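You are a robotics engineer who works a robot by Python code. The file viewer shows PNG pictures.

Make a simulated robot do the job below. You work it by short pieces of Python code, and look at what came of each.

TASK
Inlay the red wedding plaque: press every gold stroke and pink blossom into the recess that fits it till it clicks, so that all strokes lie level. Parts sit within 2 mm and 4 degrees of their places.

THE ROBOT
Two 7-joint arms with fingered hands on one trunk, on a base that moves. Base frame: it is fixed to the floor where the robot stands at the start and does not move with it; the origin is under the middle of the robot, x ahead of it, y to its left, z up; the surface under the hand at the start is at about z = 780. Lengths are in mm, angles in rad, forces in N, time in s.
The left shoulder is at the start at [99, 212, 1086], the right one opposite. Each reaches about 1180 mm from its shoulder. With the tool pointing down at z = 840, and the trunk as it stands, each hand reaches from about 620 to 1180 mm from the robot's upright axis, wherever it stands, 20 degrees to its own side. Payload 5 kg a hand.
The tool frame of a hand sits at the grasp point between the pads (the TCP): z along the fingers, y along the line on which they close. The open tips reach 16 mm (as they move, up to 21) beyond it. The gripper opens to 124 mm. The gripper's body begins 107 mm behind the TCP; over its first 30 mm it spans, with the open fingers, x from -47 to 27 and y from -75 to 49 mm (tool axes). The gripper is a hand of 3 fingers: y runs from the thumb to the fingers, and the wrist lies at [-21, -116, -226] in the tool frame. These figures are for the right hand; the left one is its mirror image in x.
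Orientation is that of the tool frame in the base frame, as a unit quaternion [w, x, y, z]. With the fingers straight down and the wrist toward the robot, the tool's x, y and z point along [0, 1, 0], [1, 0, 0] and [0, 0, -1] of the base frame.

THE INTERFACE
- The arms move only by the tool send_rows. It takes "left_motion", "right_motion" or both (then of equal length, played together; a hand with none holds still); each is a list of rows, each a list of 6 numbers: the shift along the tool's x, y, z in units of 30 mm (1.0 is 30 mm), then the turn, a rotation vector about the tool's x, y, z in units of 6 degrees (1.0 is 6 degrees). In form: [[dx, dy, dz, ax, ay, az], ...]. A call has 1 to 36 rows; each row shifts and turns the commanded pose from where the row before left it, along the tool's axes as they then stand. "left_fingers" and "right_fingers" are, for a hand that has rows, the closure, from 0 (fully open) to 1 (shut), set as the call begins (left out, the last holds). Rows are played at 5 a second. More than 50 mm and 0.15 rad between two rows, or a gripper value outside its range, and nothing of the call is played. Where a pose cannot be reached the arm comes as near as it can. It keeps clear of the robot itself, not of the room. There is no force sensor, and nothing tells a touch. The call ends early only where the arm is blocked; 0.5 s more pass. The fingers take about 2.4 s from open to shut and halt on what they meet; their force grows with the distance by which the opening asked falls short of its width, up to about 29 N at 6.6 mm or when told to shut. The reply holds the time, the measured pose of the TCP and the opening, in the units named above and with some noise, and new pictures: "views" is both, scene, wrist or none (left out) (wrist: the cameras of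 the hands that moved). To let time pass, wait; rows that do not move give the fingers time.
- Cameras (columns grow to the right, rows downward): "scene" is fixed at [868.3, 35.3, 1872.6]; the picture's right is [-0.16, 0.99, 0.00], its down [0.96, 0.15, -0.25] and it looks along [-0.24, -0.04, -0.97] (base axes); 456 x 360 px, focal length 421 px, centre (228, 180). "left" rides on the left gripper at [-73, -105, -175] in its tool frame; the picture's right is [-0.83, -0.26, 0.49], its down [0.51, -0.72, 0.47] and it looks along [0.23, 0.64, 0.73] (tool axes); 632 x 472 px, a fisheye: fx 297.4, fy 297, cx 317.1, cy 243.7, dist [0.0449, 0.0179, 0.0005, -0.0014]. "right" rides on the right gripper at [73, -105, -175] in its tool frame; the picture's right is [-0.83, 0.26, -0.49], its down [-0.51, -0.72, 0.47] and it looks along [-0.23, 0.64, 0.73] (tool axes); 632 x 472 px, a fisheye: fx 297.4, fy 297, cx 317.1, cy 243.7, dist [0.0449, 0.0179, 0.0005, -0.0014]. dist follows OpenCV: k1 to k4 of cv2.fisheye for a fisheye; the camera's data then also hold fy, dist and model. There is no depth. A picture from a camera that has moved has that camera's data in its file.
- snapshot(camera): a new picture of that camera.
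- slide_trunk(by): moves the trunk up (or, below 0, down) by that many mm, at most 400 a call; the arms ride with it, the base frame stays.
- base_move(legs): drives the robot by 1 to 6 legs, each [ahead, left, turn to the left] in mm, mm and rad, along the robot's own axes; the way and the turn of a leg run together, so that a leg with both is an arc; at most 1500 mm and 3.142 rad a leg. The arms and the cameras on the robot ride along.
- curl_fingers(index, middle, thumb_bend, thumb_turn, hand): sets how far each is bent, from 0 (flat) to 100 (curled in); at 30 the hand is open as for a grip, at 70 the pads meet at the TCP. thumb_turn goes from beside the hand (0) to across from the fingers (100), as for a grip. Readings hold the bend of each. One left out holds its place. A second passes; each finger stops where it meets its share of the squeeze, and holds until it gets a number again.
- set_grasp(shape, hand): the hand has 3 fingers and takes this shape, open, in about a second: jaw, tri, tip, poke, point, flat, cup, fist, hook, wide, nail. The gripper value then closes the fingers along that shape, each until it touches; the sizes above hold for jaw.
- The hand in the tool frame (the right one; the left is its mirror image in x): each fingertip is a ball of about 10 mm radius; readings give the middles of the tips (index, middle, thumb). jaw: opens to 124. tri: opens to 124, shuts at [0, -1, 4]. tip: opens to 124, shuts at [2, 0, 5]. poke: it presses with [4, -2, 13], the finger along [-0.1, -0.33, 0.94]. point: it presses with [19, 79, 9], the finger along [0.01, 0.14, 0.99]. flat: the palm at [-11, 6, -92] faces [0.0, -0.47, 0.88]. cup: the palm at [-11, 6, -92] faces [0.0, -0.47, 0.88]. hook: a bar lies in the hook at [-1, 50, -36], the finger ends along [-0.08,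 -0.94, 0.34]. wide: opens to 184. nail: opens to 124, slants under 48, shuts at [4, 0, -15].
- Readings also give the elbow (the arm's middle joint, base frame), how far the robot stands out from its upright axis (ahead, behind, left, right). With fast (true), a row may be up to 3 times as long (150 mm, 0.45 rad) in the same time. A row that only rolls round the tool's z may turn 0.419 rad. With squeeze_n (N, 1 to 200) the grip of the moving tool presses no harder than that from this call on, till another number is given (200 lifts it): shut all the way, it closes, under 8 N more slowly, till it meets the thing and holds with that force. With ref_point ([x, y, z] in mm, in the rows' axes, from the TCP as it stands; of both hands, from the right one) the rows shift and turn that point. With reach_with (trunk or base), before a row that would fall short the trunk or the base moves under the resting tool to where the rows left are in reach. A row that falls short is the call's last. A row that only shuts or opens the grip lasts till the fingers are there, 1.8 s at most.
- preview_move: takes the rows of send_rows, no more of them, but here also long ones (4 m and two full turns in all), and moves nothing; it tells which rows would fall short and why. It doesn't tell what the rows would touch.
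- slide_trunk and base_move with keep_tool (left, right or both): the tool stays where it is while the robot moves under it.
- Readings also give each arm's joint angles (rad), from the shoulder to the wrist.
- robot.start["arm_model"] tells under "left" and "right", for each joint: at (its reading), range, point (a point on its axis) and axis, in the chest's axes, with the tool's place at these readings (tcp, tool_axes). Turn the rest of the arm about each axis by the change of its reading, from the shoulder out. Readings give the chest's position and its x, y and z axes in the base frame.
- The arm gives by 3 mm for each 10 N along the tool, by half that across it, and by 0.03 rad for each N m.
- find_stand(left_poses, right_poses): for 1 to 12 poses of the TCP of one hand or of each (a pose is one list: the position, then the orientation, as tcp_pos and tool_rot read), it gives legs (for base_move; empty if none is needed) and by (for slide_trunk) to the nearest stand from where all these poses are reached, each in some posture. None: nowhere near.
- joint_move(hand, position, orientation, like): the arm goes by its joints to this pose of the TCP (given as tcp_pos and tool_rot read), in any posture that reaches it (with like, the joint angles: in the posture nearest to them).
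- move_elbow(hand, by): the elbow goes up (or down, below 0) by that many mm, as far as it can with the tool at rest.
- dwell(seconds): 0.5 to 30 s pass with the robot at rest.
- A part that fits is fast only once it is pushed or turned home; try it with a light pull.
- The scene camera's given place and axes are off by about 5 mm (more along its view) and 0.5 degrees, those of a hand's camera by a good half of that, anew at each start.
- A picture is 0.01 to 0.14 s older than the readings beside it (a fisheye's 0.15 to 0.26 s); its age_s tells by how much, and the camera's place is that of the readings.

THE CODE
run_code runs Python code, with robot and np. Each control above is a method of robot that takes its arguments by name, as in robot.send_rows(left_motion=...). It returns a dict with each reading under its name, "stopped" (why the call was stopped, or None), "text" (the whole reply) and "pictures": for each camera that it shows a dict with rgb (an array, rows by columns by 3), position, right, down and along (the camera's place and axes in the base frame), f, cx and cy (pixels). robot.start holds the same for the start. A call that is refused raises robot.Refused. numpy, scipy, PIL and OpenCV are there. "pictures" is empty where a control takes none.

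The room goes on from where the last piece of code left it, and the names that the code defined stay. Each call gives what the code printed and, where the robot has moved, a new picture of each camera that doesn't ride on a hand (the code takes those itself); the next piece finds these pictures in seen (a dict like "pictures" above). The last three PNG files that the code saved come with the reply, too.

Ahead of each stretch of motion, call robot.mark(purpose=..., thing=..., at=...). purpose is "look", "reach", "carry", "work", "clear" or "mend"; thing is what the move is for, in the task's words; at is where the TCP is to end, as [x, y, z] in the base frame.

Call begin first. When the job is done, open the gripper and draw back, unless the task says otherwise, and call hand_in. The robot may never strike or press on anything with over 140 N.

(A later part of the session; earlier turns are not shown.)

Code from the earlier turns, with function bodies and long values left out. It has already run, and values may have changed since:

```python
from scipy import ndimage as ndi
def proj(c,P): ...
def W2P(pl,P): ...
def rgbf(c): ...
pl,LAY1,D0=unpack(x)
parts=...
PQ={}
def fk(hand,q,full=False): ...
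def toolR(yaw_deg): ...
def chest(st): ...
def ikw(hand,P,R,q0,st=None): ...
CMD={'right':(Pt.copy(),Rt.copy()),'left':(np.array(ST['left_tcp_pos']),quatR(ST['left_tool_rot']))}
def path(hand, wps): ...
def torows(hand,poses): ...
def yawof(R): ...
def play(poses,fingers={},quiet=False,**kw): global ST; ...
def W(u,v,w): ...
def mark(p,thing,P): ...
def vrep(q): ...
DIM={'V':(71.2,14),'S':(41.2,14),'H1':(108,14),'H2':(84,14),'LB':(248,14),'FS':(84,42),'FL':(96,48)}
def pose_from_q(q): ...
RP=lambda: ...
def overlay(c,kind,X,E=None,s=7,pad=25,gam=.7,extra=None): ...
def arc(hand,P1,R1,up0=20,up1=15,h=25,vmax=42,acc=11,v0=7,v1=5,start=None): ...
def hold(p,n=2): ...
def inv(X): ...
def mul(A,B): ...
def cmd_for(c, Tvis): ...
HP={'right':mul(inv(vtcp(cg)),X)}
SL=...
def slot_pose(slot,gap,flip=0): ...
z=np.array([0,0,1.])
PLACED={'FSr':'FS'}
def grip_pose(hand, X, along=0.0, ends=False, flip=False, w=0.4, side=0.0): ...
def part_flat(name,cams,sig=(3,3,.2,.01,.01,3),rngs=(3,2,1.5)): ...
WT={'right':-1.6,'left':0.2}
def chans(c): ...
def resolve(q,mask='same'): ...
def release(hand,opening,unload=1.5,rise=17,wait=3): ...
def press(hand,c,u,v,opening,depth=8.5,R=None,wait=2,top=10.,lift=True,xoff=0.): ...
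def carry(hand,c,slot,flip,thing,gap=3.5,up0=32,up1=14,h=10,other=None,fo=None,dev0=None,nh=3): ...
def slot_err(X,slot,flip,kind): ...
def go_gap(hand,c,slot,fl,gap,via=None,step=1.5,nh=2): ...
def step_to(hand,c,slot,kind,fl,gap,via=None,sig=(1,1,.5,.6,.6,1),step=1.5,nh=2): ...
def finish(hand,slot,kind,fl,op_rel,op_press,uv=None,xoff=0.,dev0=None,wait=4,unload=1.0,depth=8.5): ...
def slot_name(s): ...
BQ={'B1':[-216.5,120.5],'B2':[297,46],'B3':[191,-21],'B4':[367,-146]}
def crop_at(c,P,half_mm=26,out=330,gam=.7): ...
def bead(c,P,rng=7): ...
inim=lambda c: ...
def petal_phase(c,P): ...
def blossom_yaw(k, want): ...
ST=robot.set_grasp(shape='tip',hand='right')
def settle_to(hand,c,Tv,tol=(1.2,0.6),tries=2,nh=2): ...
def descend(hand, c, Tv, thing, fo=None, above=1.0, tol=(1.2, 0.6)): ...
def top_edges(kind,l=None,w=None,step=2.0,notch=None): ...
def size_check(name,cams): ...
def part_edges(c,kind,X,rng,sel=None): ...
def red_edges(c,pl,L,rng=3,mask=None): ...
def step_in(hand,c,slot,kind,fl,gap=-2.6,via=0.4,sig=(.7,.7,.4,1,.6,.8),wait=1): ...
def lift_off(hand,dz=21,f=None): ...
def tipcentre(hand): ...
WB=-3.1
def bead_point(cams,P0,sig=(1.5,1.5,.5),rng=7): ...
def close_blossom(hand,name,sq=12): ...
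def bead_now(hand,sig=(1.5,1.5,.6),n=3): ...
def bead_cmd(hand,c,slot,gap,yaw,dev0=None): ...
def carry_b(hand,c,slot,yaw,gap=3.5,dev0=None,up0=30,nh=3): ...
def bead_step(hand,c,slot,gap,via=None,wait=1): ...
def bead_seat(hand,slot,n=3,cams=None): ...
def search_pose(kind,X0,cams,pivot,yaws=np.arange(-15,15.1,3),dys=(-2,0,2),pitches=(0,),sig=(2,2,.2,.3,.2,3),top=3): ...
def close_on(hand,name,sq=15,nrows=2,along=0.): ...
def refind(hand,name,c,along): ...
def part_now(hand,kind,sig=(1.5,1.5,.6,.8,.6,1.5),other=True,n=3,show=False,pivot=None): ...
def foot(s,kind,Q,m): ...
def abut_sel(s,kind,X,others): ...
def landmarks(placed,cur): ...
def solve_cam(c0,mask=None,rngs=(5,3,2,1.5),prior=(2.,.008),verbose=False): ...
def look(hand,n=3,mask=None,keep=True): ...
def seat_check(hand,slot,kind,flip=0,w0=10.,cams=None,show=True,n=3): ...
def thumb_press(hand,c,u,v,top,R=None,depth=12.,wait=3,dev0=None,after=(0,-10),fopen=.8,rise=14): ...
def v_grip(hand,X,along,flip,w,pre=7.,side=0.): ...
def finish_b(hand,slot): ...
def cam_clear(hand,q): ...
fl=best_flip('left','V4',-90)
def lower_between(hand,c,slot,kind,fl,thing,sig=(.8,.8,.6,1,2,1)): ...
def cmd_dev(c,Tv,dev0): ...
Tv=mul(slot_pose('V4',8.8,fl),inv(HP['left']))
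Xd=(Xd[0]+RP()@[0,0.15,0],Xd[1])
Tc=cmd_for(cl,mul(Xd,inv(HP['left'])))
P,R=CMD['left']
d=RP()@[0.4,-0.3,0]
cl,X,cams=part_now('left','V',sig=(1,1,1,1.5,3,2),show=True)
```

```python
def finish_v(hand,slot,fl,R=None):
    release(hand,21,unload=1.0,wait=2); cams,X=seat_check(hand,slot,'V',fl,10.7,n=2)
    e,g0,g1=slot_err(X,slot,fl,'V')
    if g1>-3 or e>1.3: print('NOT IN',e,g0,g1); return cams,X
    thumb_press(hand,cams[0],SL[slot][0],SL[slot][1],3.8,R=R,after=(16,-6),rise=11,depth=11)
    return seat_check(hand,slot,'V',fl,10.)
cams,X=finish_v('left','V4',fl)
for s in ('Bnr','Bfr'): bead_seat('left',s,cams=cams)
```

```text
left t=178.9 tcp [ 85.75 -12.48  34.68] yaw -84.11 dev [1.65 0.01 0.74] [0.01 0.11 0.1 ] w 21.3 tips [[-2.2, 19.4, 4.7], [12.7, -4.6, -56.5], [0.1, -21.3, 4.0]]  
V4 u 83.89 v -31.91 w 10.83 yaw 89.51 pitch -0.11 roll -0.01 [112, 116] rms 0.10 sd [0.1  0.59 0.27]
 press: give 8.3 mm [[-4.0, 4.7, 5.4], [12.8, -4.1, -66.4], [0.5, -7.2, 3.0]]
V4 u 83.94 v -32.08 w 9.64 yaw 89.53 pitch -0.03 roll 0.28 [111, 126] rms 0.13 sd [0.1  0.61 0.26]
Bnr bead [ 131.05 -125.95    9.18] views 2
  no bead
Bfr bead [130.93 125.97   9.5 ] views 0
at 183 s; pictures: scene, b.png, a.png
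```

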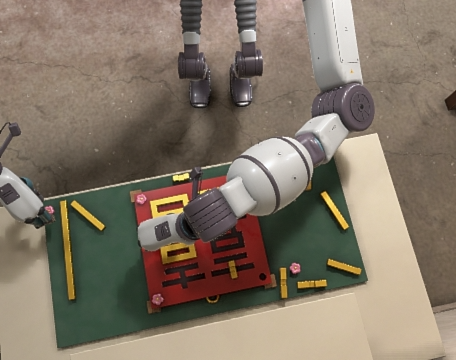

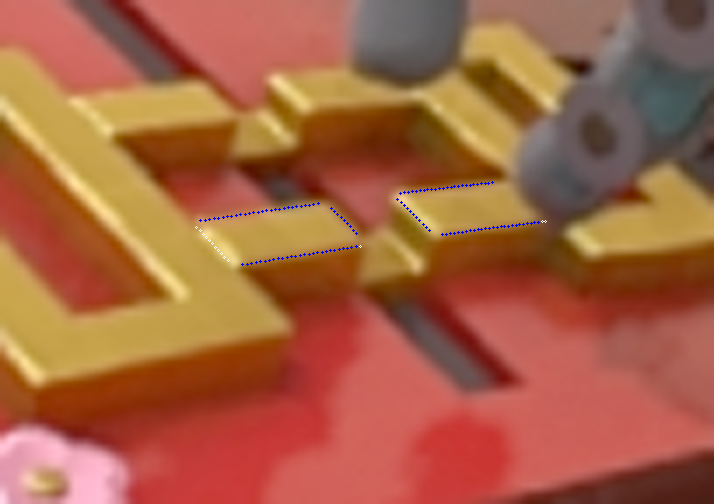

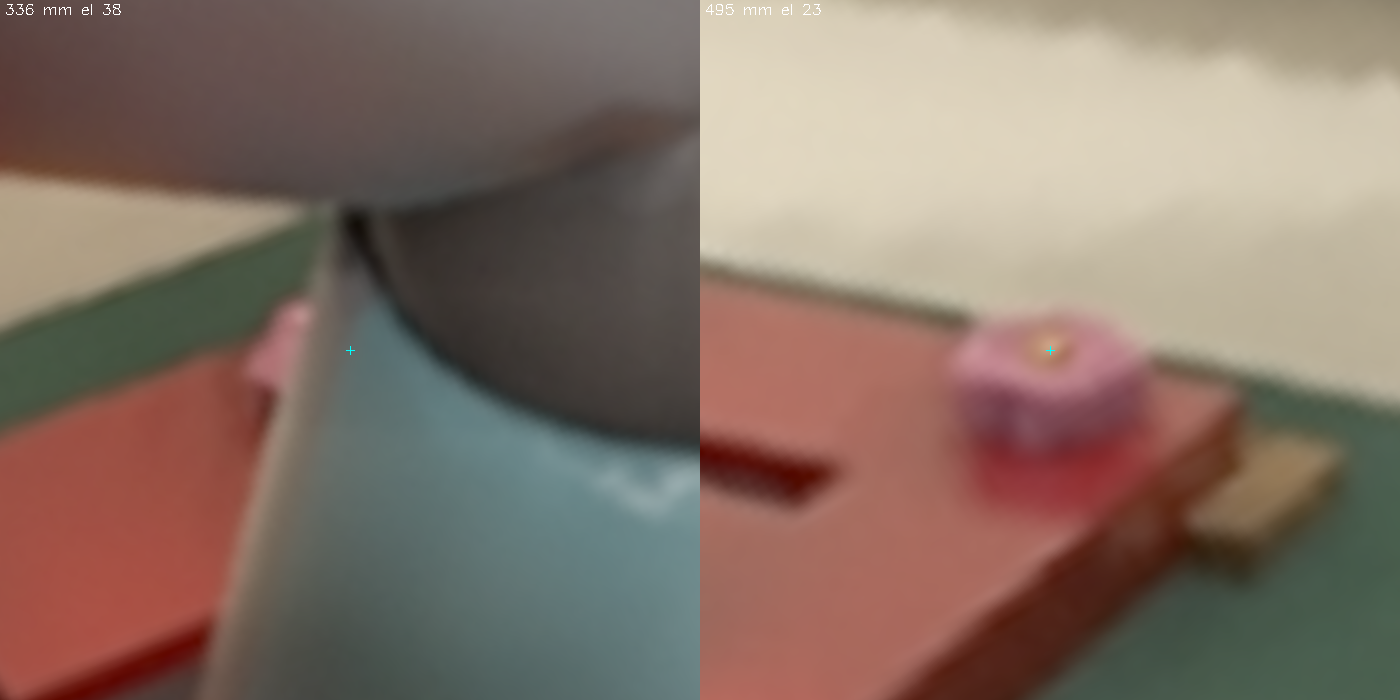

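```python
PLACED['V4']='V'; CUR={}
Rb=toolR(38); TbL=(W(BQ['B1'][0],BQ['B1'][1],30),Rb)
pL=arc('left',*TbL,up0=2,up1=3,h=8); print(len(pL),robot.preview_move(left_motion=torows('left',pL+[(TbL[0]-30*z,Rb)]))['text'])
mark('reach','pink blossom',TbL[0]-28*z)
play({'left':hold(pL,1)},{'left':0.735})
cr=look('right'); vrep(cr)
P,n=bead_point([cr],W(BQ['B4'][0],BQ['B4'][1],WB),(4,4,.1),7); print(W2P(pl,P),n); BQ['B4']=list(W2P(pl,P))
Rb=toolR(22); TgR=(W(BQ['B4'][0],BQ['B4'][1],WT['right']+2.0)+Rb@[-1.2,0.5,0],Rb)
cr=descend('right',cr,TgR,'pink blossom',above=0.0,tol=(1.8,.9))
cr=close_blossom('right','B4')
```

```text
17 every row is in reach
left fingertips at the last pose, as now bent (base frame): [[809.0, 220.0, 803.0], [783.0, 205.0, 864.0], [784.0, 183.0, 804.0]]
left t=186.5 tcp [-213.81  122.59   30.28] yaw 37.81 dev [ 1.56 -0.27  0.28] [-0.11  0.03 -0.19] w 32.1 tips [[-2.1, 26.2, 4.6], [12.2, -4.7, -56.7], [-0.1, -26.9, 3.5]]  
 vis tcp [ 369.22 -145.74   26.51] yaw 21.77 dev [-1.46  0.02 -1.49] [ 0.02 -0.13 -0.23] n 1125 rms 0.18
[ 370.61 -146.33   -3.1 ] 1
 vis tcp [ 370.88 -146.03   -1.2 ] yaw 22.34 dev [-2.11 -0.59 -3.09] [-0.01  0.27  0.11] n 877 rms 0.22
 vis tcp [ 371.19 -145.22    1.24] yaw 21.78 dev [-2.45 -0.38 -2.25] [ 0.03  0.16 -0.11] n 901 rms 0.21
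right t=190.4 tcp [ 371.53 -144.75    2.38] yaw 21.85 dev [-2.11  0.08 -1.11] [-0.12  0.31 -0.04] w 19.5 tips [[3.0, 16.9, 5.2], [-12.7, -3.9, -66.1], [0.0, -21.3, 3.4]]  
 vis tcp [ 371.01 -145.24    1.16] yaw 21.79 dev [-2.63 -0.41 -2.33] [ 0.03  0.13 -0.1 ] n 903 rms 0.20
 bead [ 371.15 -147.18   -3.1 ] 1 in hand [ 0.6  -1.86  4.25]
at 190 s; pictures: scene, a.png
```

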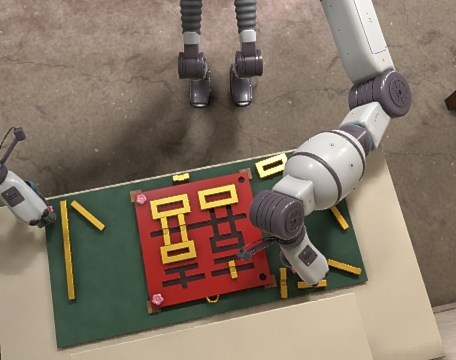

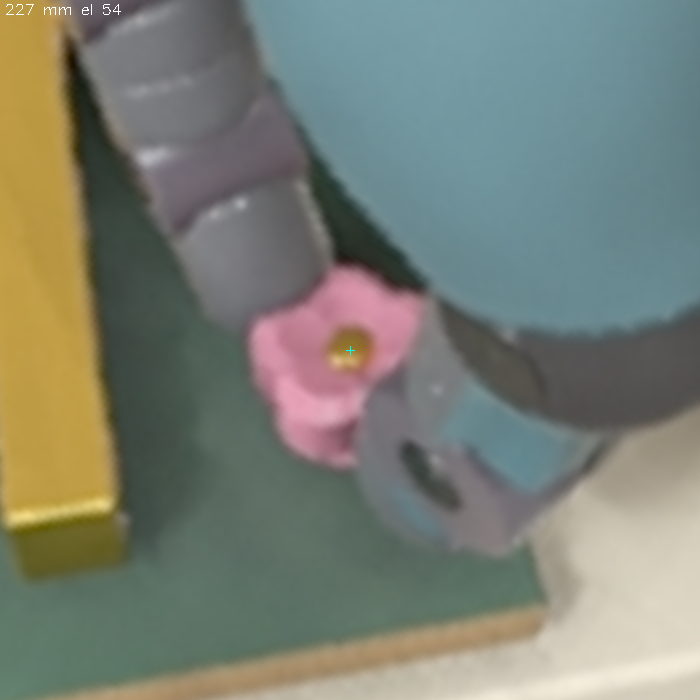

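```python
import inspect
from PIL import Image
for cam,fn in (('scene','a.png'),('left','b.png'),('right','c.png')):
    r=robot.snapshot(camera=cam); im=Image.fromarray(r['pictures'][cam]['rgb']); im=im.resize((im.width*2,im.height*2),Image.LANCZOS); im.save(fn)
print(r['text'][:2500])
print(CMD, HP)
print(pl)
```

```text
taken
{'right': (array([ 752.06, -441.91,  810.51]), array([[-0.67,  0.74,  0.  ],
       [ 0.74,  0.67,  0.  ],
       [-0.  ,  0.  , -1.  ]])), 'left': (array([796.51, 203.55, 837.02]), array([[-0.85,  0.52,  0.  ],
       [ 0.52,  0.85,  0.  ],
       [ 0.  ,  0.  , -1.  ]]))} {'right': (array([ 0.6 , -1.86,  4.25]), array([[ 0.,  1., -0.],
       [ 1., -0.,  0.],
       [ 0., -0., -1.]])), 'left': (array([-17.94,  -2.62,   3.95]), array([[ 0.99,  0.1 , -0.05],
       [ 0.1 , -0.99,  0.03],
       [-0.04, -0.03, -1.  ]]))}
[756.86 -41.21 807.02   0.36]
at 190 s; pictures: a.png, b.png, c.png
```

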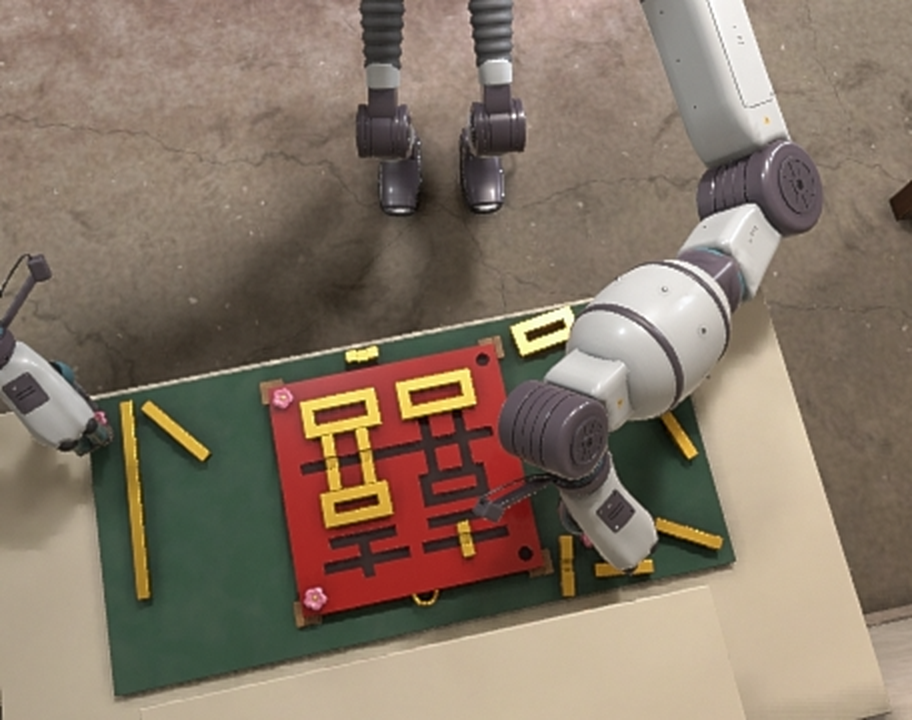

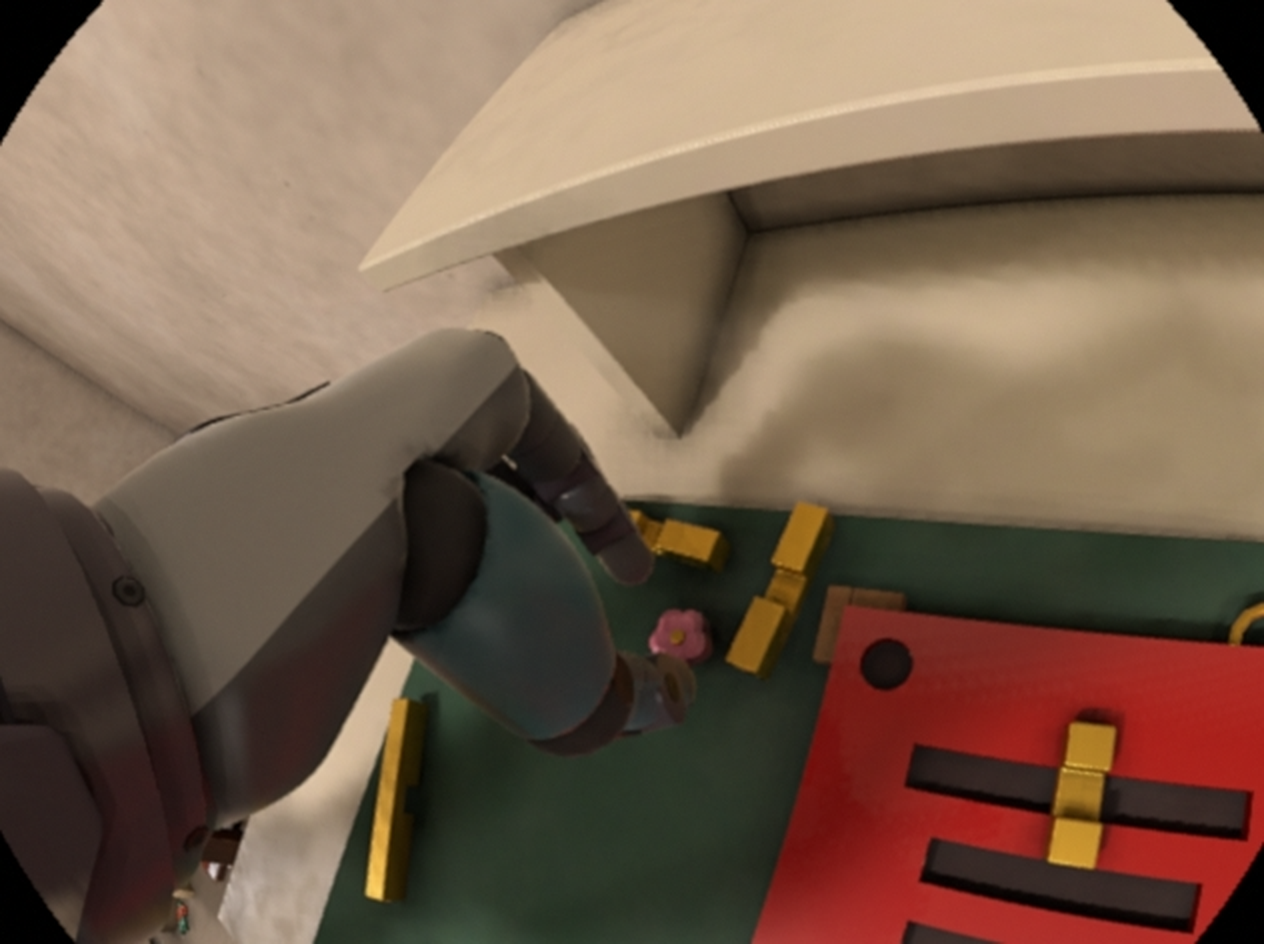

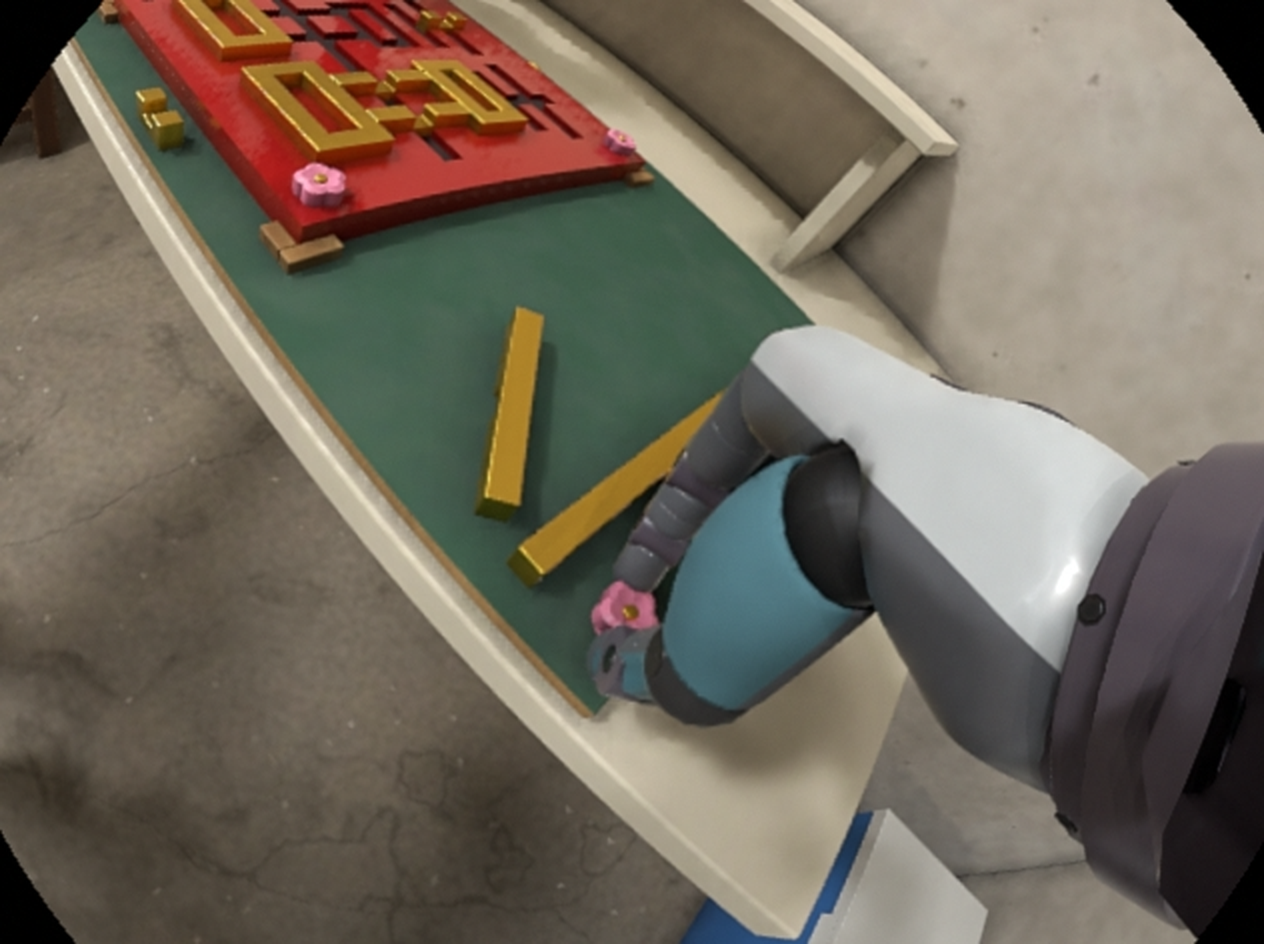

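```python
def arm_pts(hand,q,st=None):
    c,A=chest(st or ST); p,R,pts,ax=fk(hand,q,True); s=1 if hand=='right' else -1
    cam=p+R@[73*s,-105,-175]; el=pts[3]; wr=pts[5]; palm=p+R@[-10*s,-12,-120]
    segs=[(pts[1],el,65),(el,wr,80),(wr,palm,55),(palm,p,40),(cam,cam,30),(cam,p+R@[-10*s,-60,-170],10)]
    return [(c+A@a,c+A@b,r) for a,b,r in segs]
def seg_d(a,b,c,d):
    t=np.linspace(0,1,25)[:,None]; A=a+(b-a)*t; B=c+(d-c)*t
    return np.linalg.norm(A[:,None]-B[None],axis=2).min()
def arms_gap(ql,qr):
    L=arm_pts('left',ql); Rr=arm_pts('right',qr)
    return min((seg_d(a,b,c,d)-r-s,i,j) for i,(a,b,r) in enumerate(L) for j,(c,d,s) in enumerate(Rr))
def track(hand,poses,q0=None):
    q=np.array(q0 if q0 is not None else ST[hand+'_joint angles']); out=[]
    for P,R in poses:
        r=ikw(hand,P,R,q); q=r[0] if isinstance(r,tuple) else r; out.append(np.array(q))
    return out
for yaw in (0,10,22,40):
    Tc=bead_cmd('right',cr,'Bnl',3.5,yaw); p=arc('right',*Tc,up0=32,up1=13,h=8)
    qs=track('right',p); print(yaw,len(p),qs[-1],arms_gap(np.array(ST['left_joint angles']),qs[-1]),cam_clear('right',qs[-1]))
print([np.round(W2P(pl,a[0])) for a in p])
print([(np.round(W2P(pl,a)),np.round(W2P(pl,b))) for a,b,r in arm_pts('left',np.array(ST['left_joint angles']))])
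```

```text
0 19 [ 2.12  0.57 -1.54  2.11  0.86 -1.47  1.4 ] (np.float64(35.76742985916263), 1, 2) 107.51460100415639
10 19 [ 2.05  0.61 -1.47  2.11  0.87 -1.39  1.19] (np.float64(35.69285087304539), 1, 2) 107.51848733800378
22 19 [ 1.98  0.64 -1.39  2.09  0.93 -1.3   0.92] (np.float64(35.1367278397762), 1, 2) 107.52329626529007
40 19 [ 1.91  0.66 -1.29  2.04  1.1  -1.19  0.5 ] (np.float64(33.34279472568991), 1, 2) 107.53007137069271
[array([ 374., -145.,   11.]), array([ 374., -145.,   24.]), array([ 366., -145.,   38.]), array([ 340., -143.,   40.]), array([ 308., -142.,   41.]), array([ 269., -140.,   42.]), array([ 229., -139.,   43.]), array([ 189., -137.,   43.]), array([ 149., -135.,   44.]), array([ 109., -134.,   44.]), array([  69., -132.,   44.]), array([  29., -130.,   43.]), array([ -11., -129.,   43.]), array([ -49., -127.,   42.]), array([ -80., -126.,   42.]), array([-105., -125.,   41.]), array([-124., -124.,   39.]), array([-129., -124.,   31.]), array([-129., -124.,   25.])]
[(array([-392., -671.,  279.]), array([-496., -233.,  112.])), (array([-496., -233.,  112.]), array([-159.,   16.,  256.])), (array([-159.,   16.,  256.]), array([-215.,  105.,  151.])), (array([-215.,  105.,  151.]), array([-214.,  121.,   31.])), (array([-92.,  83., 206.]), array([-92.,  83., 206.])), (array([-92.,  83., 206.]), array([-185.,   67.,  201.]))]
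at 190 s; pictures: none, as the robot has not moved
```

```python
CUR={'Bnl':'B'}
carry_b('right',cr,'Bnl',22,gap=3.5,dev0=(-.8,.3,-1.2),up0=32)
cr,q,cams=bead_now('right'); print(SL['Bnl'], ST['left_tcp_pos'],CMD['left'][0])
```

```text
right t=195.0 tcp [-129.59 -123.28   24.68] yaw 21.85 dev [0.68 1.06 0.82] [-0.12  0.31 -0.25] w 19.6 tips [[3.0, 16.9, 5.2], [-13.1, -2.4, -69.6], [0.0, -21.3, 3.4]]  
 vis tcp [-131.36 -123.19   22.78] yaw 21.75 dev [-1.08  1.15 -1.07] [ 0.04  0.04 -0.35] n 398 rms 0.13
 bead [-131.18 -125.1    18.53] gap 3.63 views 1 slip [0.04 0.03 0.  ]
(np.float64(-130.93246952092352), np.float64(-125.97424816716156), 0) [796.7, 201.9, 837.5] [796.51 203.55 837.02]
at 195 s; pictures: scene, a.png
```

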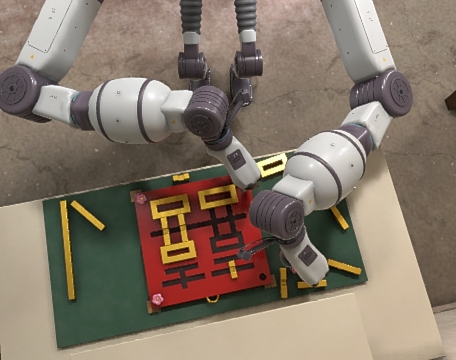

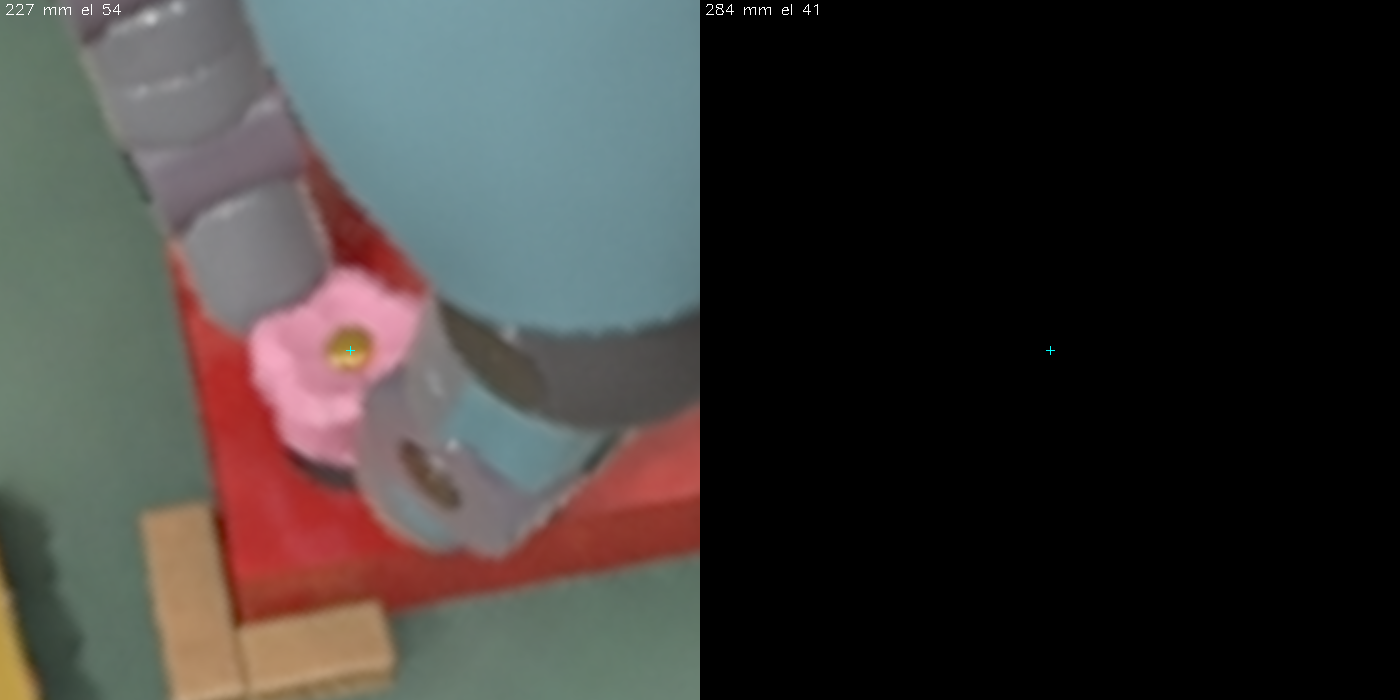

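```python
mark('work','pink blossom into its recess',CMD['right'][0]-6*z)
cr,q,cams=bead_step('right',cr,'Bnl',0.8)
e=np.hypot(q[0]-SL['Bnl'][0],q[1]-SL['Bnl'][1]); print('err',e)
if e<1.0:
    cr,q,cams=bead_step('right',cr,'Bnl',-2.6,via=min(0.6,q[2]-WB-18),wait=0 if e<.5 else 1)
```

```text
vis tcp [-131.36 -124.07   20.42] yaw 21.75 dev [-1.33  1.14 -0.6 ] [ 0.09 -0.13 -0.35] n 389 rms 0.12
 bead [-131.17 -125.95   16.17] gap 1.27 views 1 slip [0.01 0.01 0.  ]
err 0.2389626122491485
 vis tcp [-131.28 -123.66   15.85] yaw 21.73 dev [-1.49  1.56 -1.31] [ 0.16 -0.42 -0.37] n 384 rms 0.13
 bead [-131.26 -125.82   11.57] gap -3.33 views 1 slip [-0.17 -0.28 -0.02]
at 197 s; pictures: scene, a.png
```

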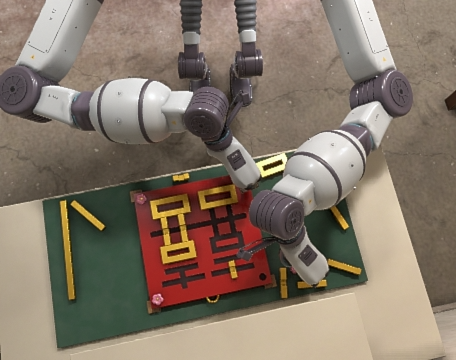

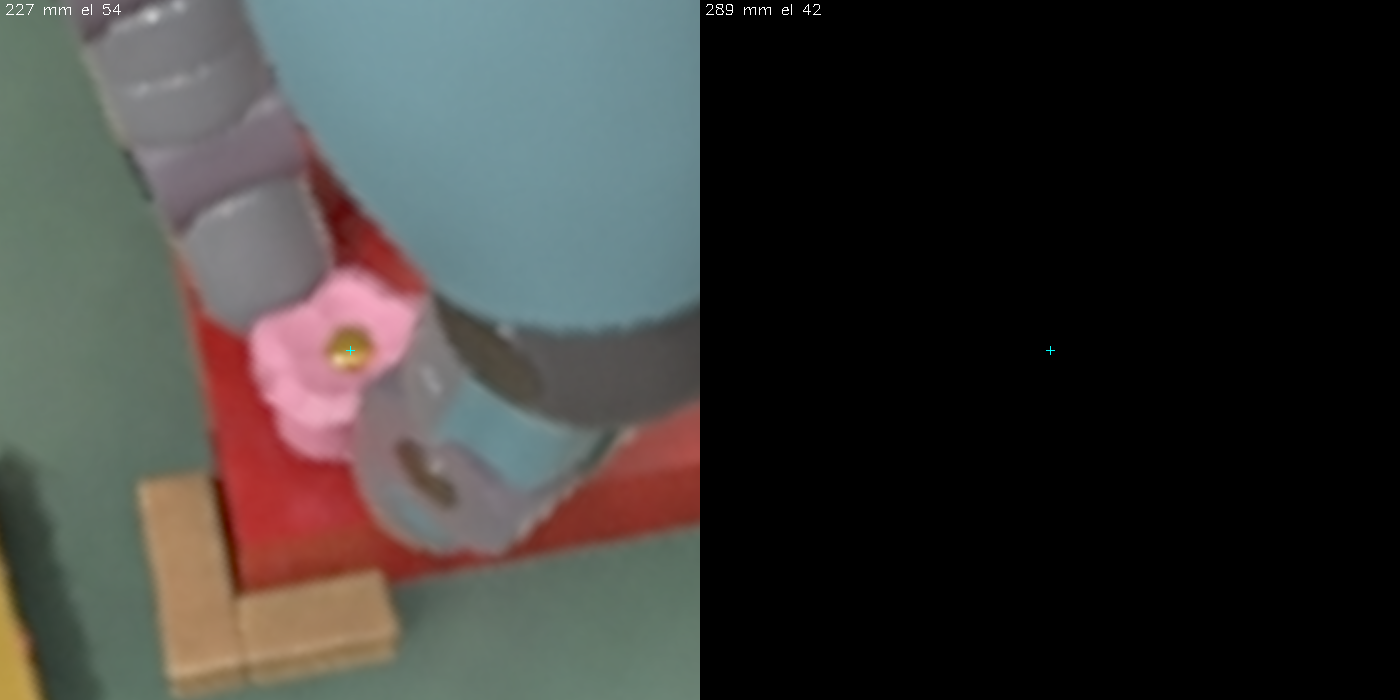

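```python
cams,q=finish_b('right','Bnl')
```

```text
right t=198.9 tcp [-130.11 -124.37   35.98] yaw 21.85 dev [-0.32  0.85  0.82] [-0.06  0.05 -0.25] w 33.9 tips [[1.4, 26.5, 4.6], [-12.9, -5.4, -57.8], [0.4, -27.2, 3.0]]  
Bnl bead [-131.18 -125.92    9.12] views 1
 press: give 12.1 mm [[3.6, 1.7, 4.0], [-12.5, -4.4, -66.5], [-1.7, -9.4, 4.2]]
Bnl bead [-131.09 -125.95    8.58] views 1
at 203 s; pictures: scene, a.png
```

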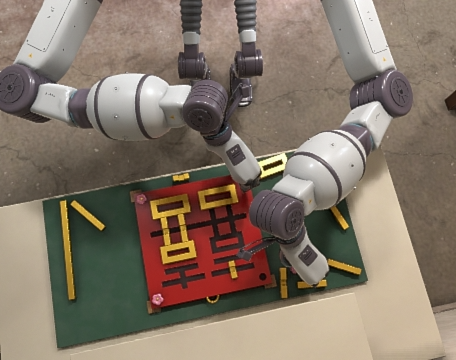

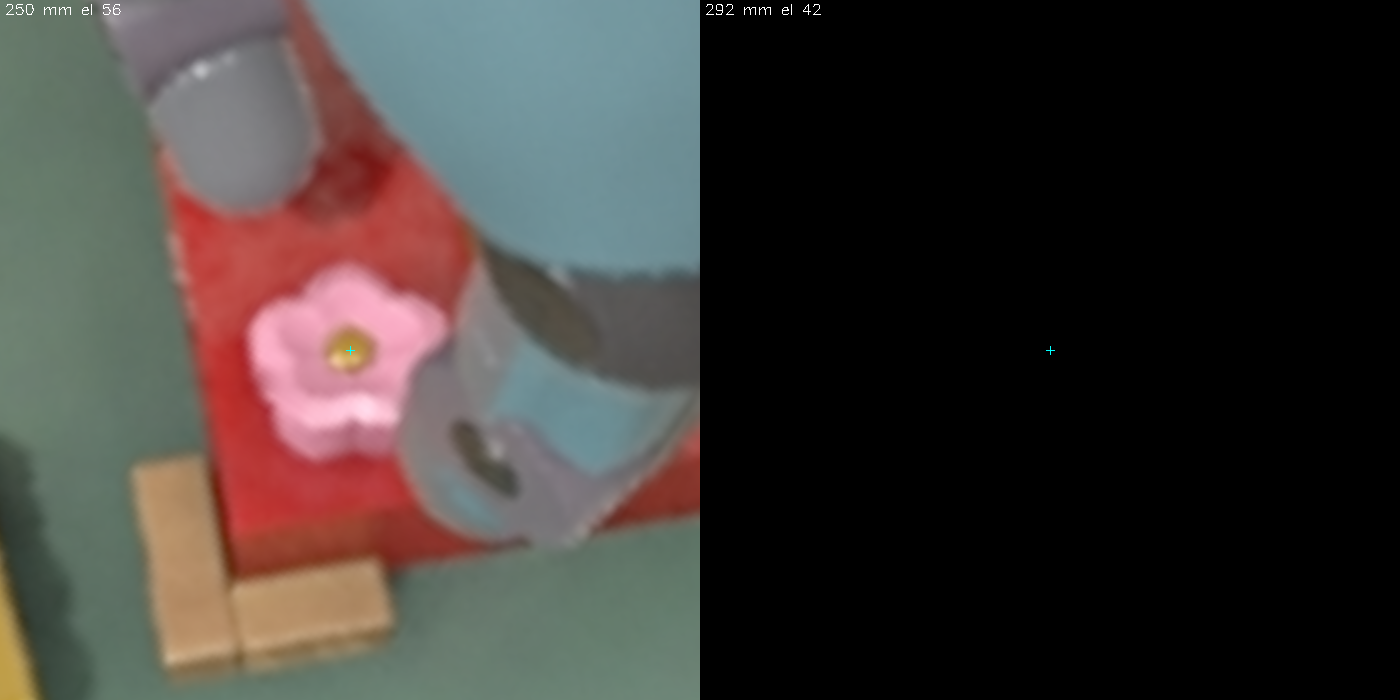

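```python
PLACED['Bnl']='B'; CUR={}
print(DIM); print({k:(parts[k][0],np.round([*PQ[k][:2],np.degrees(PQ[k][2]),PQ[k][3]],1)) for k in PQ}); print(BQ, WB, WT)
X=pose_from_q(PQ['Sb']); Tv=grip_pose('right',X,ends=True,w=30); print(W2P(pl,Tv[0]),yawof(Tv[1]))
p=arc('right',Tv[0],Tv[1],up0=6,up1=5,h=6); qs=track('right',p); print(len(p),qs[-1],cam_clear('right',qs[-1]),arms_gap(np.array(ST['left_joint angles']),qs[-1]))
print(robot.preview_move(right_motion=torows('right',p))['text'])
```

```text
{'V': (71.2, 14), 'S': (41.2, 14), 'H1': (108, 14), 'H2': (84, 14), 'LB': (248, 14), 'FS': (84, 42), 'FL': (96, 48)}
{'H2a': ('H2', array([-335.4,  144.1,  -29.1,   -2.7])), 'Va': ('V', array([-246.4,  168. ,   -7.5,   -2.9])), 'Vb': ('V', array([-178.6,  150.7,   79.2,   -2.6])), 'FL1': ('FL', array([-277.8,   57.6,   95. ,   -2.6])), 'H1a': ('H1', array([-349.6,    0.7,  108.7,   -2.2])), 'Sa': ('S', array([-276.1,  -14.1,   13.8,   -2.5])), 'Vc': ('V', array([-193.2,  -43.4,   40.7,   -2.5])), 'Vd': ('V', array([-224.2,  -97.1,  -13.4,   -2.5])), 'H2b': ('H2', array([-305.6, -108.3,   77.8,   -2.4])), 'FS1': ('FS', array([-220.9, -148.4,    8.9,   -2.8])), 'Sb': ('S', array([  22.5, -165.9,   -1. ,   -3.2])), 'FL2': ('FL', array([220.9, 107.3,  67.7,  -2.6])), 'FS2': ('FS', array([265.8, -19.3,   1.5,  -2.8])), 'LB': ('LB', array([334.4, -39.8,  88.8,  -2.6])), 'H1b': ('H1', array([ 274.3, -114.2,  -50.5,   -3.5]))}
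{'B1': [np.float64(-215.37009358035854), np.float64(122.86082274667429), np.float64(-3.2570389200802765)], 'B2': [np.float64(299.39453779448985), np.float64(47.14862991932566), np.float64(-3.352094670520387)], 'B3': [np.float64(193.2153514348694), np.float64(-20.200308003745462), np.float64(-3.0467499870079564)], 'B4': [np.float64(370.6064363399216), np.float64(-146.3316761198838), np.float64(-3.100227687104507)]} -3.1 {'right': -1.6, 'left': -0.3}
[  21.98 -165.94   30.  ] 89.03767169081289
11 [ 1.84  0.87 -1.16  1.88  1.84 -1.3  -0.79] 79.7675514157906 (np.float64(146.95274052944984), 1, 2)
every row is in reach
right fingertips at the last pose, as now bent (base frame): [[599.0, -97.0, 832.0], [623.0, -119.0, 894.0], [618.0, -145.0, 834.0]]
at 203 s; pictures: scene
```

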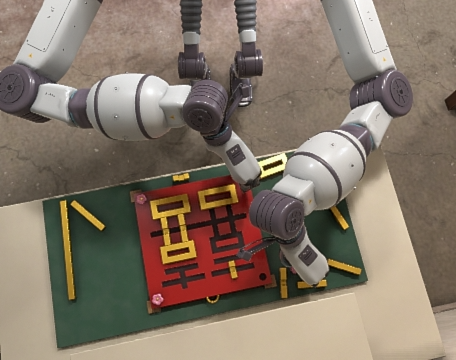

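```python
mark('reach','short gold stroke',Tv[0])
play({'right':hold(p,2)},{'right':1-53/124})
cr=look('right',3); vrep(cr); Xs,inf=part_flat('Sb',[cr]); Image.fromarray(overlay(cr,'S',Xs,inf['E'][0],s=6)).save('a.png')
cl=look('left',3); vrep(cl); P,n=bead_point([cl],W(BQ['B1'][0],BQ['B1'][1],WB),(4,4,.1),9); print(W2P(pl,P),n)
for s in ('Bnl','Bfr','Bnr'):
    try:
        P2,k=bead_point([cl,cr],W(SL[s][0],SL[s][1],9.5),(.2,.2,5)); print(s,W2P(pl,P2),k)
    except Exception as e: print(s,e)
im=Image.fromarray(cr['rgb']); im.resize((im.width*2,im.height*2),Image.LANCZOS).save('b.png')
```

```text
right t=205.9 tcp [  22.33 -165.25   29.08] yaw 88.95 dev [ 0.35  0.69 -0.92] [ 0.23  0.04 -0.09] w 52.5 tips [[-0.1, 35.5, 5.0], [-12.1, -3.8, -57.1], [0.0, -36.8, 3.2]]  
 vis tcp [  20.11 -166.83   28.34] yaw 88.71 dev [-1.87 -0.89 -1.66] [ 0.2   0.22 -0.33] n 591 rms 0.15
Sb u 22.00 v -166.52 w -2.52 yaw -0.84 pitch -0.00 roll 0.00 [99] rms 0.28
 vis tcp [-216.23  121.65   29.96] yaw 38.15 dev [-0.86 -1.21 -0.04] [0.1  0.07 0.15] n 212 rms 0.12
  no bead
[-215.37  122.86   -3.1 ] 0
  no bead
Bnl [-130.93 -125.97    9.5 ] 0
  no bead
Bfr [130.93 125.97   9.5 ] 0
  no bead
Bnr [ 130.93 -125.97    9.5 ] 0
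at 206 s; pictures: scene, a.png, b.png
```

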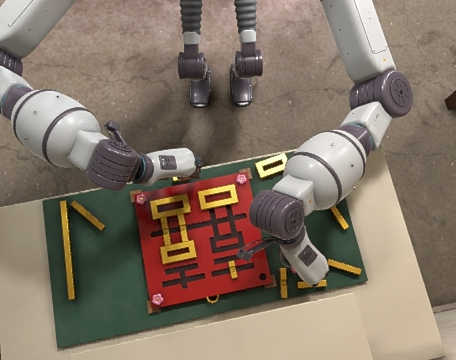

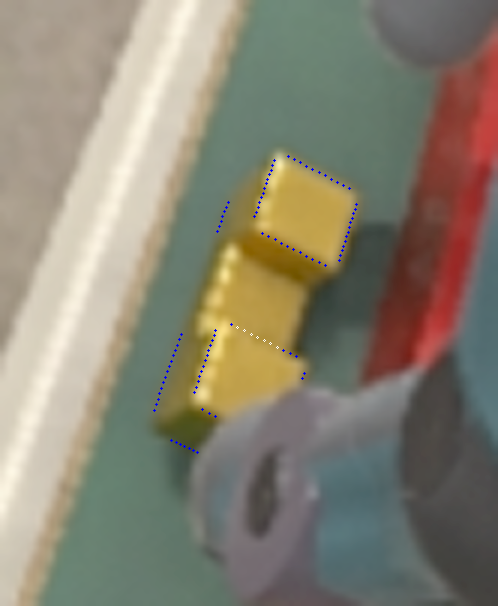

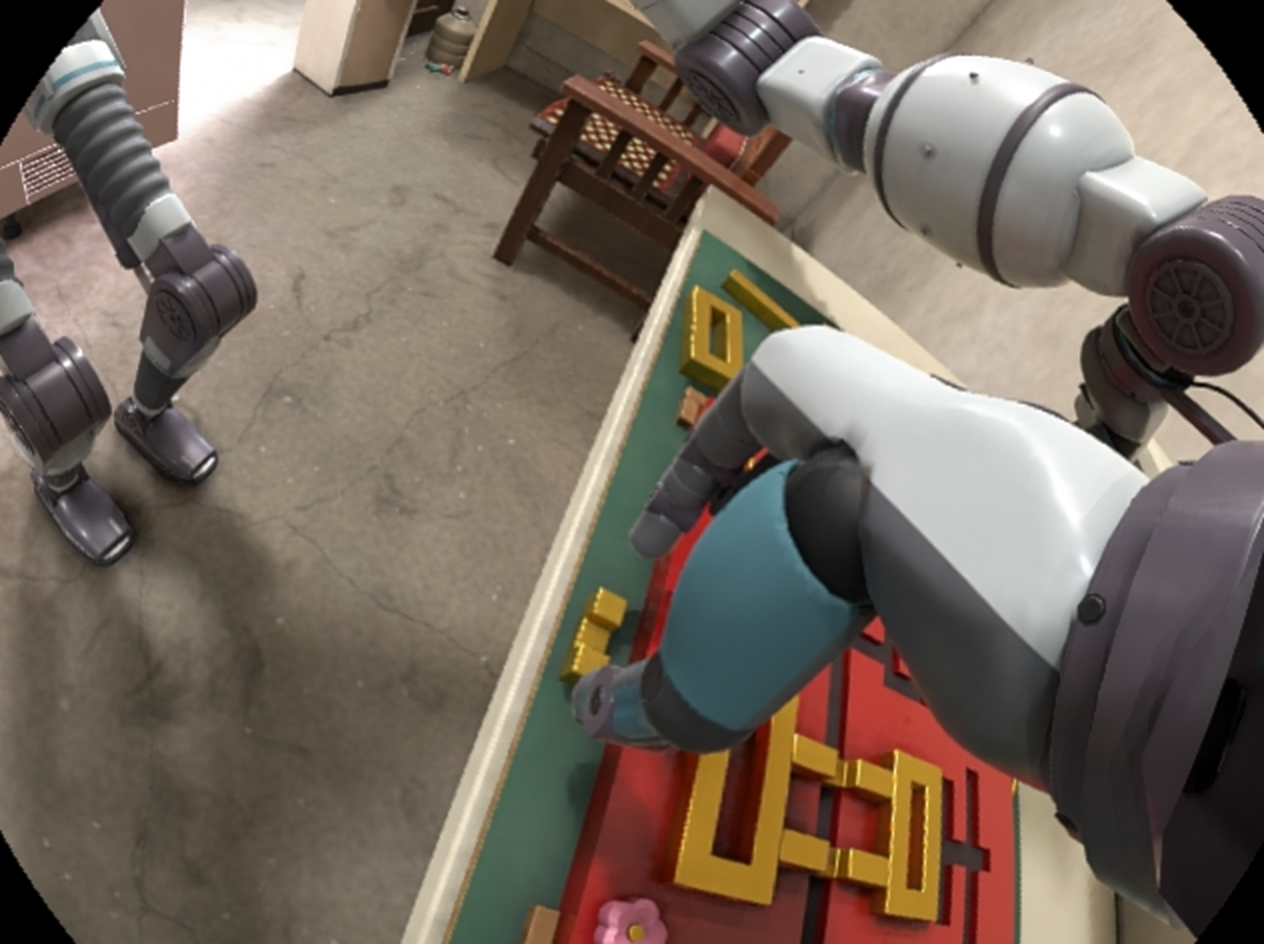

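```python
import re
Image.fromarray(crop_at(cl,W(BQ['B1'][0],BQ['B1'][1],WB),60,700)).save('a.png')
```

```text
at 206 s; pictures: a.png
```

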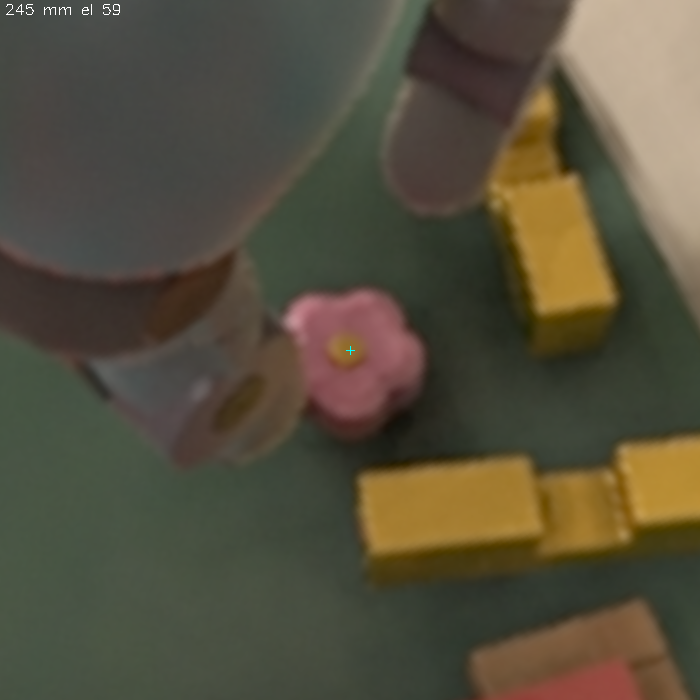

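```python
P=W(BQ['B1'][0],BQ['B1'][1],WB); p=proj(cl,P); im=rgbf(cl); x0,y0=int(p[0])-8,int(p[1])-8; sub=im[y0:y0+17,x0:x0+17]
print(np.round(sub[...,1]-sub[...,2]).astype(int)); print(sub[8,2],sub[8,8])
def bead(c,P,rng=7):
    p=proj(c,P); h,w=c['rgb'].shape[:2]
    if not(rng+6<p[0]<w-rng-6 and rng+6<p[1]<h-rng-6): return None
    im=rgbf(c); x0,y0=int(p[0])-rng-4,int(p[1])-rng-4; sub=im[y0:y0+2*rng+9,x0:x0+2*rng+9]
    Y=sub[...,1]-sub[...,2]; pink=(sub[...,2]>sub[...,1]-2)&(sub[...,0]>1.25*sub[...,1])&(sub[...,0]>100)&(sub[...,1]>.4*sub[...,0])
    if pink.mean()<.2: return None
    b=np.median(Y[pink]); lab,n=ndi.label(Y>b+28); best=None
    for i in range(1,n+1):
        m=lab==i; ring=ndi.binary_dilation(m,iterations=4)&~ndi.binary_dilation(m,iterations=2)
        if m[0].any() or m[-1].any() or m[:,0].any() or m[:,-1].any() or pink[ring].mean()<.6: continue
        mm=ndi.binary_dilation(m,iterations=1); wv=np.clip((Y-b-6)/45,0,1)*mm; cy,cx=ndi.center_of_mass(wv)
        if best is None or m.sum()>best[1]: best=(np.array([x0+cx,y0+cy]),wv.sum())
    return best
P,n=bead_point([cl],W(BQ['B1'][0],BQ['B1'][1],WB),(4,4,.1),9); print(W2P(pl,P),n)
P2,k=bead_point([cams[0]],W(SL['Bnl'][0],SL['Bnl'][1],9.5),(.2,.2,5)); print(W2P(pl,P2),k)
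P2,k=bead_point([cr],W(SL['Bnr'][0],SL['Bnr'][1],9.5),(.2,.2,5),4); print(W2P(pl,P2),k)
```

```text
[[ 0 -3 -4 -3 -3 -3 -3 -4 -4 -3 -3 -2 -3 -3 -3 -2 -2]
 [-2 -4 -4 -4 -3 -3 -3 -3 -3 -4 -3 -3 -3 -3 -3 -3 -3]
 [-3 -4 -4 -3 -4 -3 -4 -4 -4 -4 -4 -3 -3 -3 -4 -3 -3]
 [-3 -4 -4 -4 -4 -3 -3 -2 -2 -2 -3 -3 -4 -3 -4 -4 -3]
 [-4 -5 -3 -3 -3 -3 -2  1  2  3  1 -1 -3 -4 -4 -4 -3]
 [-4 -5 -4 -4 -3  0  4 10 14 15 11  6  0 -3 -4 -4 -3]
 [-5 -5 -4 -3 -1  4 13 23 29 30 25 16  6  0 -3 -4 -2]
 [-5 -5 -4 -2  3 12 25 37 43 44 38 27 13  2 -2 -4 -3]
 [-5 -5 -4 -2  7 20 35 47 52 52 46 33 17  4 -2 -4 -3]
 [-5 -5 -4 -2  9 24 41 51 55 54 48 34 18  5 -1 -3 -2]
 [-5 -5 -5 -2  8 24 41 51 54 52 44 30 15  3 -1 -2 -2]
 [-6 -5 -5 -3  5 19 34 44 47 44 36 22 10  1 -2 -2 -2]
 [-5 -5 -4 -3  1 11 22 29 32 30 22 13  5  0 -2 -2 -2]
 [-5 -5 -4 -4 -2  2  8 13 15 13  9  5  1 -2 -3 -3 -3]
 [-5 -4 -4 -4 -3 -3 -1  2  3  2  0 -1 -2 -2 -2 -2 -3]
 [-4 -3 -3 -3 -3 -4 -3 -3 -2 -3 -3 -2 -2 -2 -3 -3 -3]
 [ 0  1  1  1  0 -2 -3 -3 -3 -3 -4 -3 -3 -3 -3 -3 -2]]
[119.33  59.67  63.67] [112.67  73.33  21.  ]
[-215.48  122.32   -3.1 ] 1
[-131.09 -125.94    8.61] 1
  no bead
[ 130.93 -125.97    9.5 ] 0
at 206 s; pictures: none, as the robot has not moved
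```

```python
BQ['B1'][:2]=list(W2P(pl,P)[:2])
R=toolR(38); Tv=(W(BQ['B1'][0],BQ['B1'][1],WT['left']+2.0)+R@[-0.6,1.5,0],R)
cl=descend('left',cl,Tv,'pink blossom',tol=(1.3,.7))
Image.fromarray(crop_at(cl,P,60,700)).save('b.png'); print(ST['left_fingertips'],W2P(pl,Tv[0]))
```

```text
vis tcp [-214.51  124.07    3.84] yaw 37.65 dev [ 0.57 -1.    1.1 ] [ 0.18  0.11 -0.2 ] n 179 rms 0.15
 vis tcp [-216.96  123.53    1.85] yaw 38.15 dev [-0.46 -1.34  1.25] [ 0.22  0.14 -0.05] n 169 rms 0.14
[[-2.1, 26.2, 4.6], [12.2, -4.7, -56.7], [-0.1, -26.9, 3.5]] [-215.93  123.87    1.7 ]
at 208 s; pictures: scene, b.png
```

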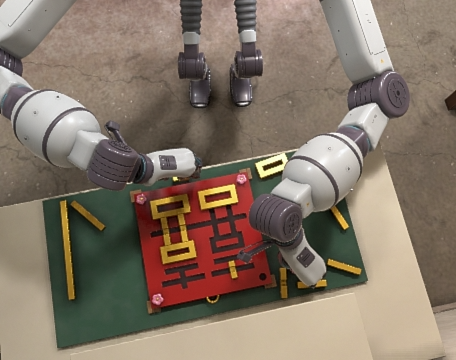

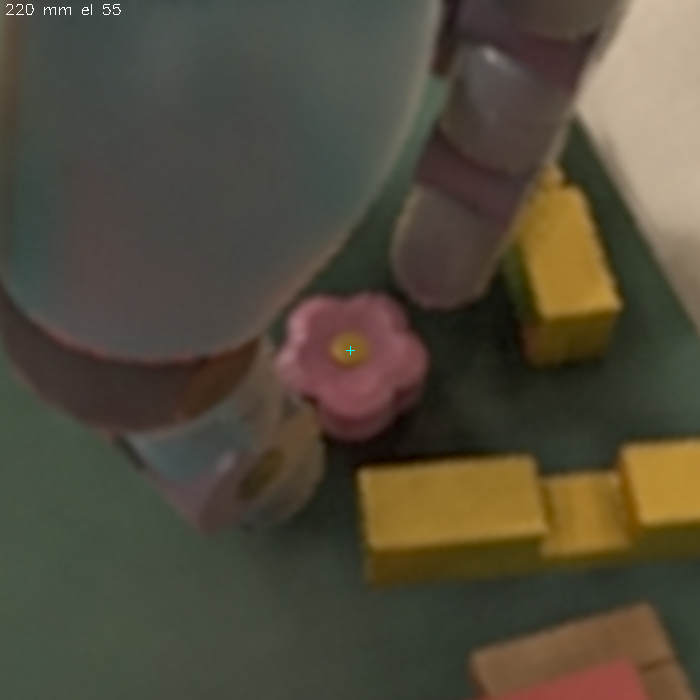

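```python
cl=close_blossom('left','B1')
for yaw in (38,20,0):
    Tc=bead_cmd('left',cl,'Bfl',3.5,yaw); p=arc('left',*Tc,up0=26,up1=13,h=6); qs=track('left',p); print(yaw,len(p),qs[-1],cam_clear('left',qs[-1]))
```

```text
left t=209.8 tcp [-215.41  124.04    1.78] yaw 38.17 dev [ 1.09 -0.83  1.18] [ 0.18  0.11 -0.03] w 20.9 tips [[-2.0, 19.0, 4.3], [12.9, -4.9, -67.3], [0.1, -18.7, 3.5]]  
 vis tcp [-216.59  123.46    1.68] yaw 38.16 dev [-0.09 -1.41  1.07] [ 0.2   0.14 -0.04] n 170 rms 0.14
  no bead
 bead [-215.48  122.32   -3.1 ] 0 in hand [-0.17 -1.59  4.78]
38 8 [ 2.23  0.38 -1.68  1.36  0.99 -1.63  1.81] 107.48398732409385
20 8 [ 2.14  0.46 -1.54  1.45  0.87 -1.52  1.52] 107.49810342820545
0 9 [ 2.03  0.53 -1.38  1.5   0.84 -1.37  1.14] 107.51639126977093
at 210 s; pictures: scene, a.png
```

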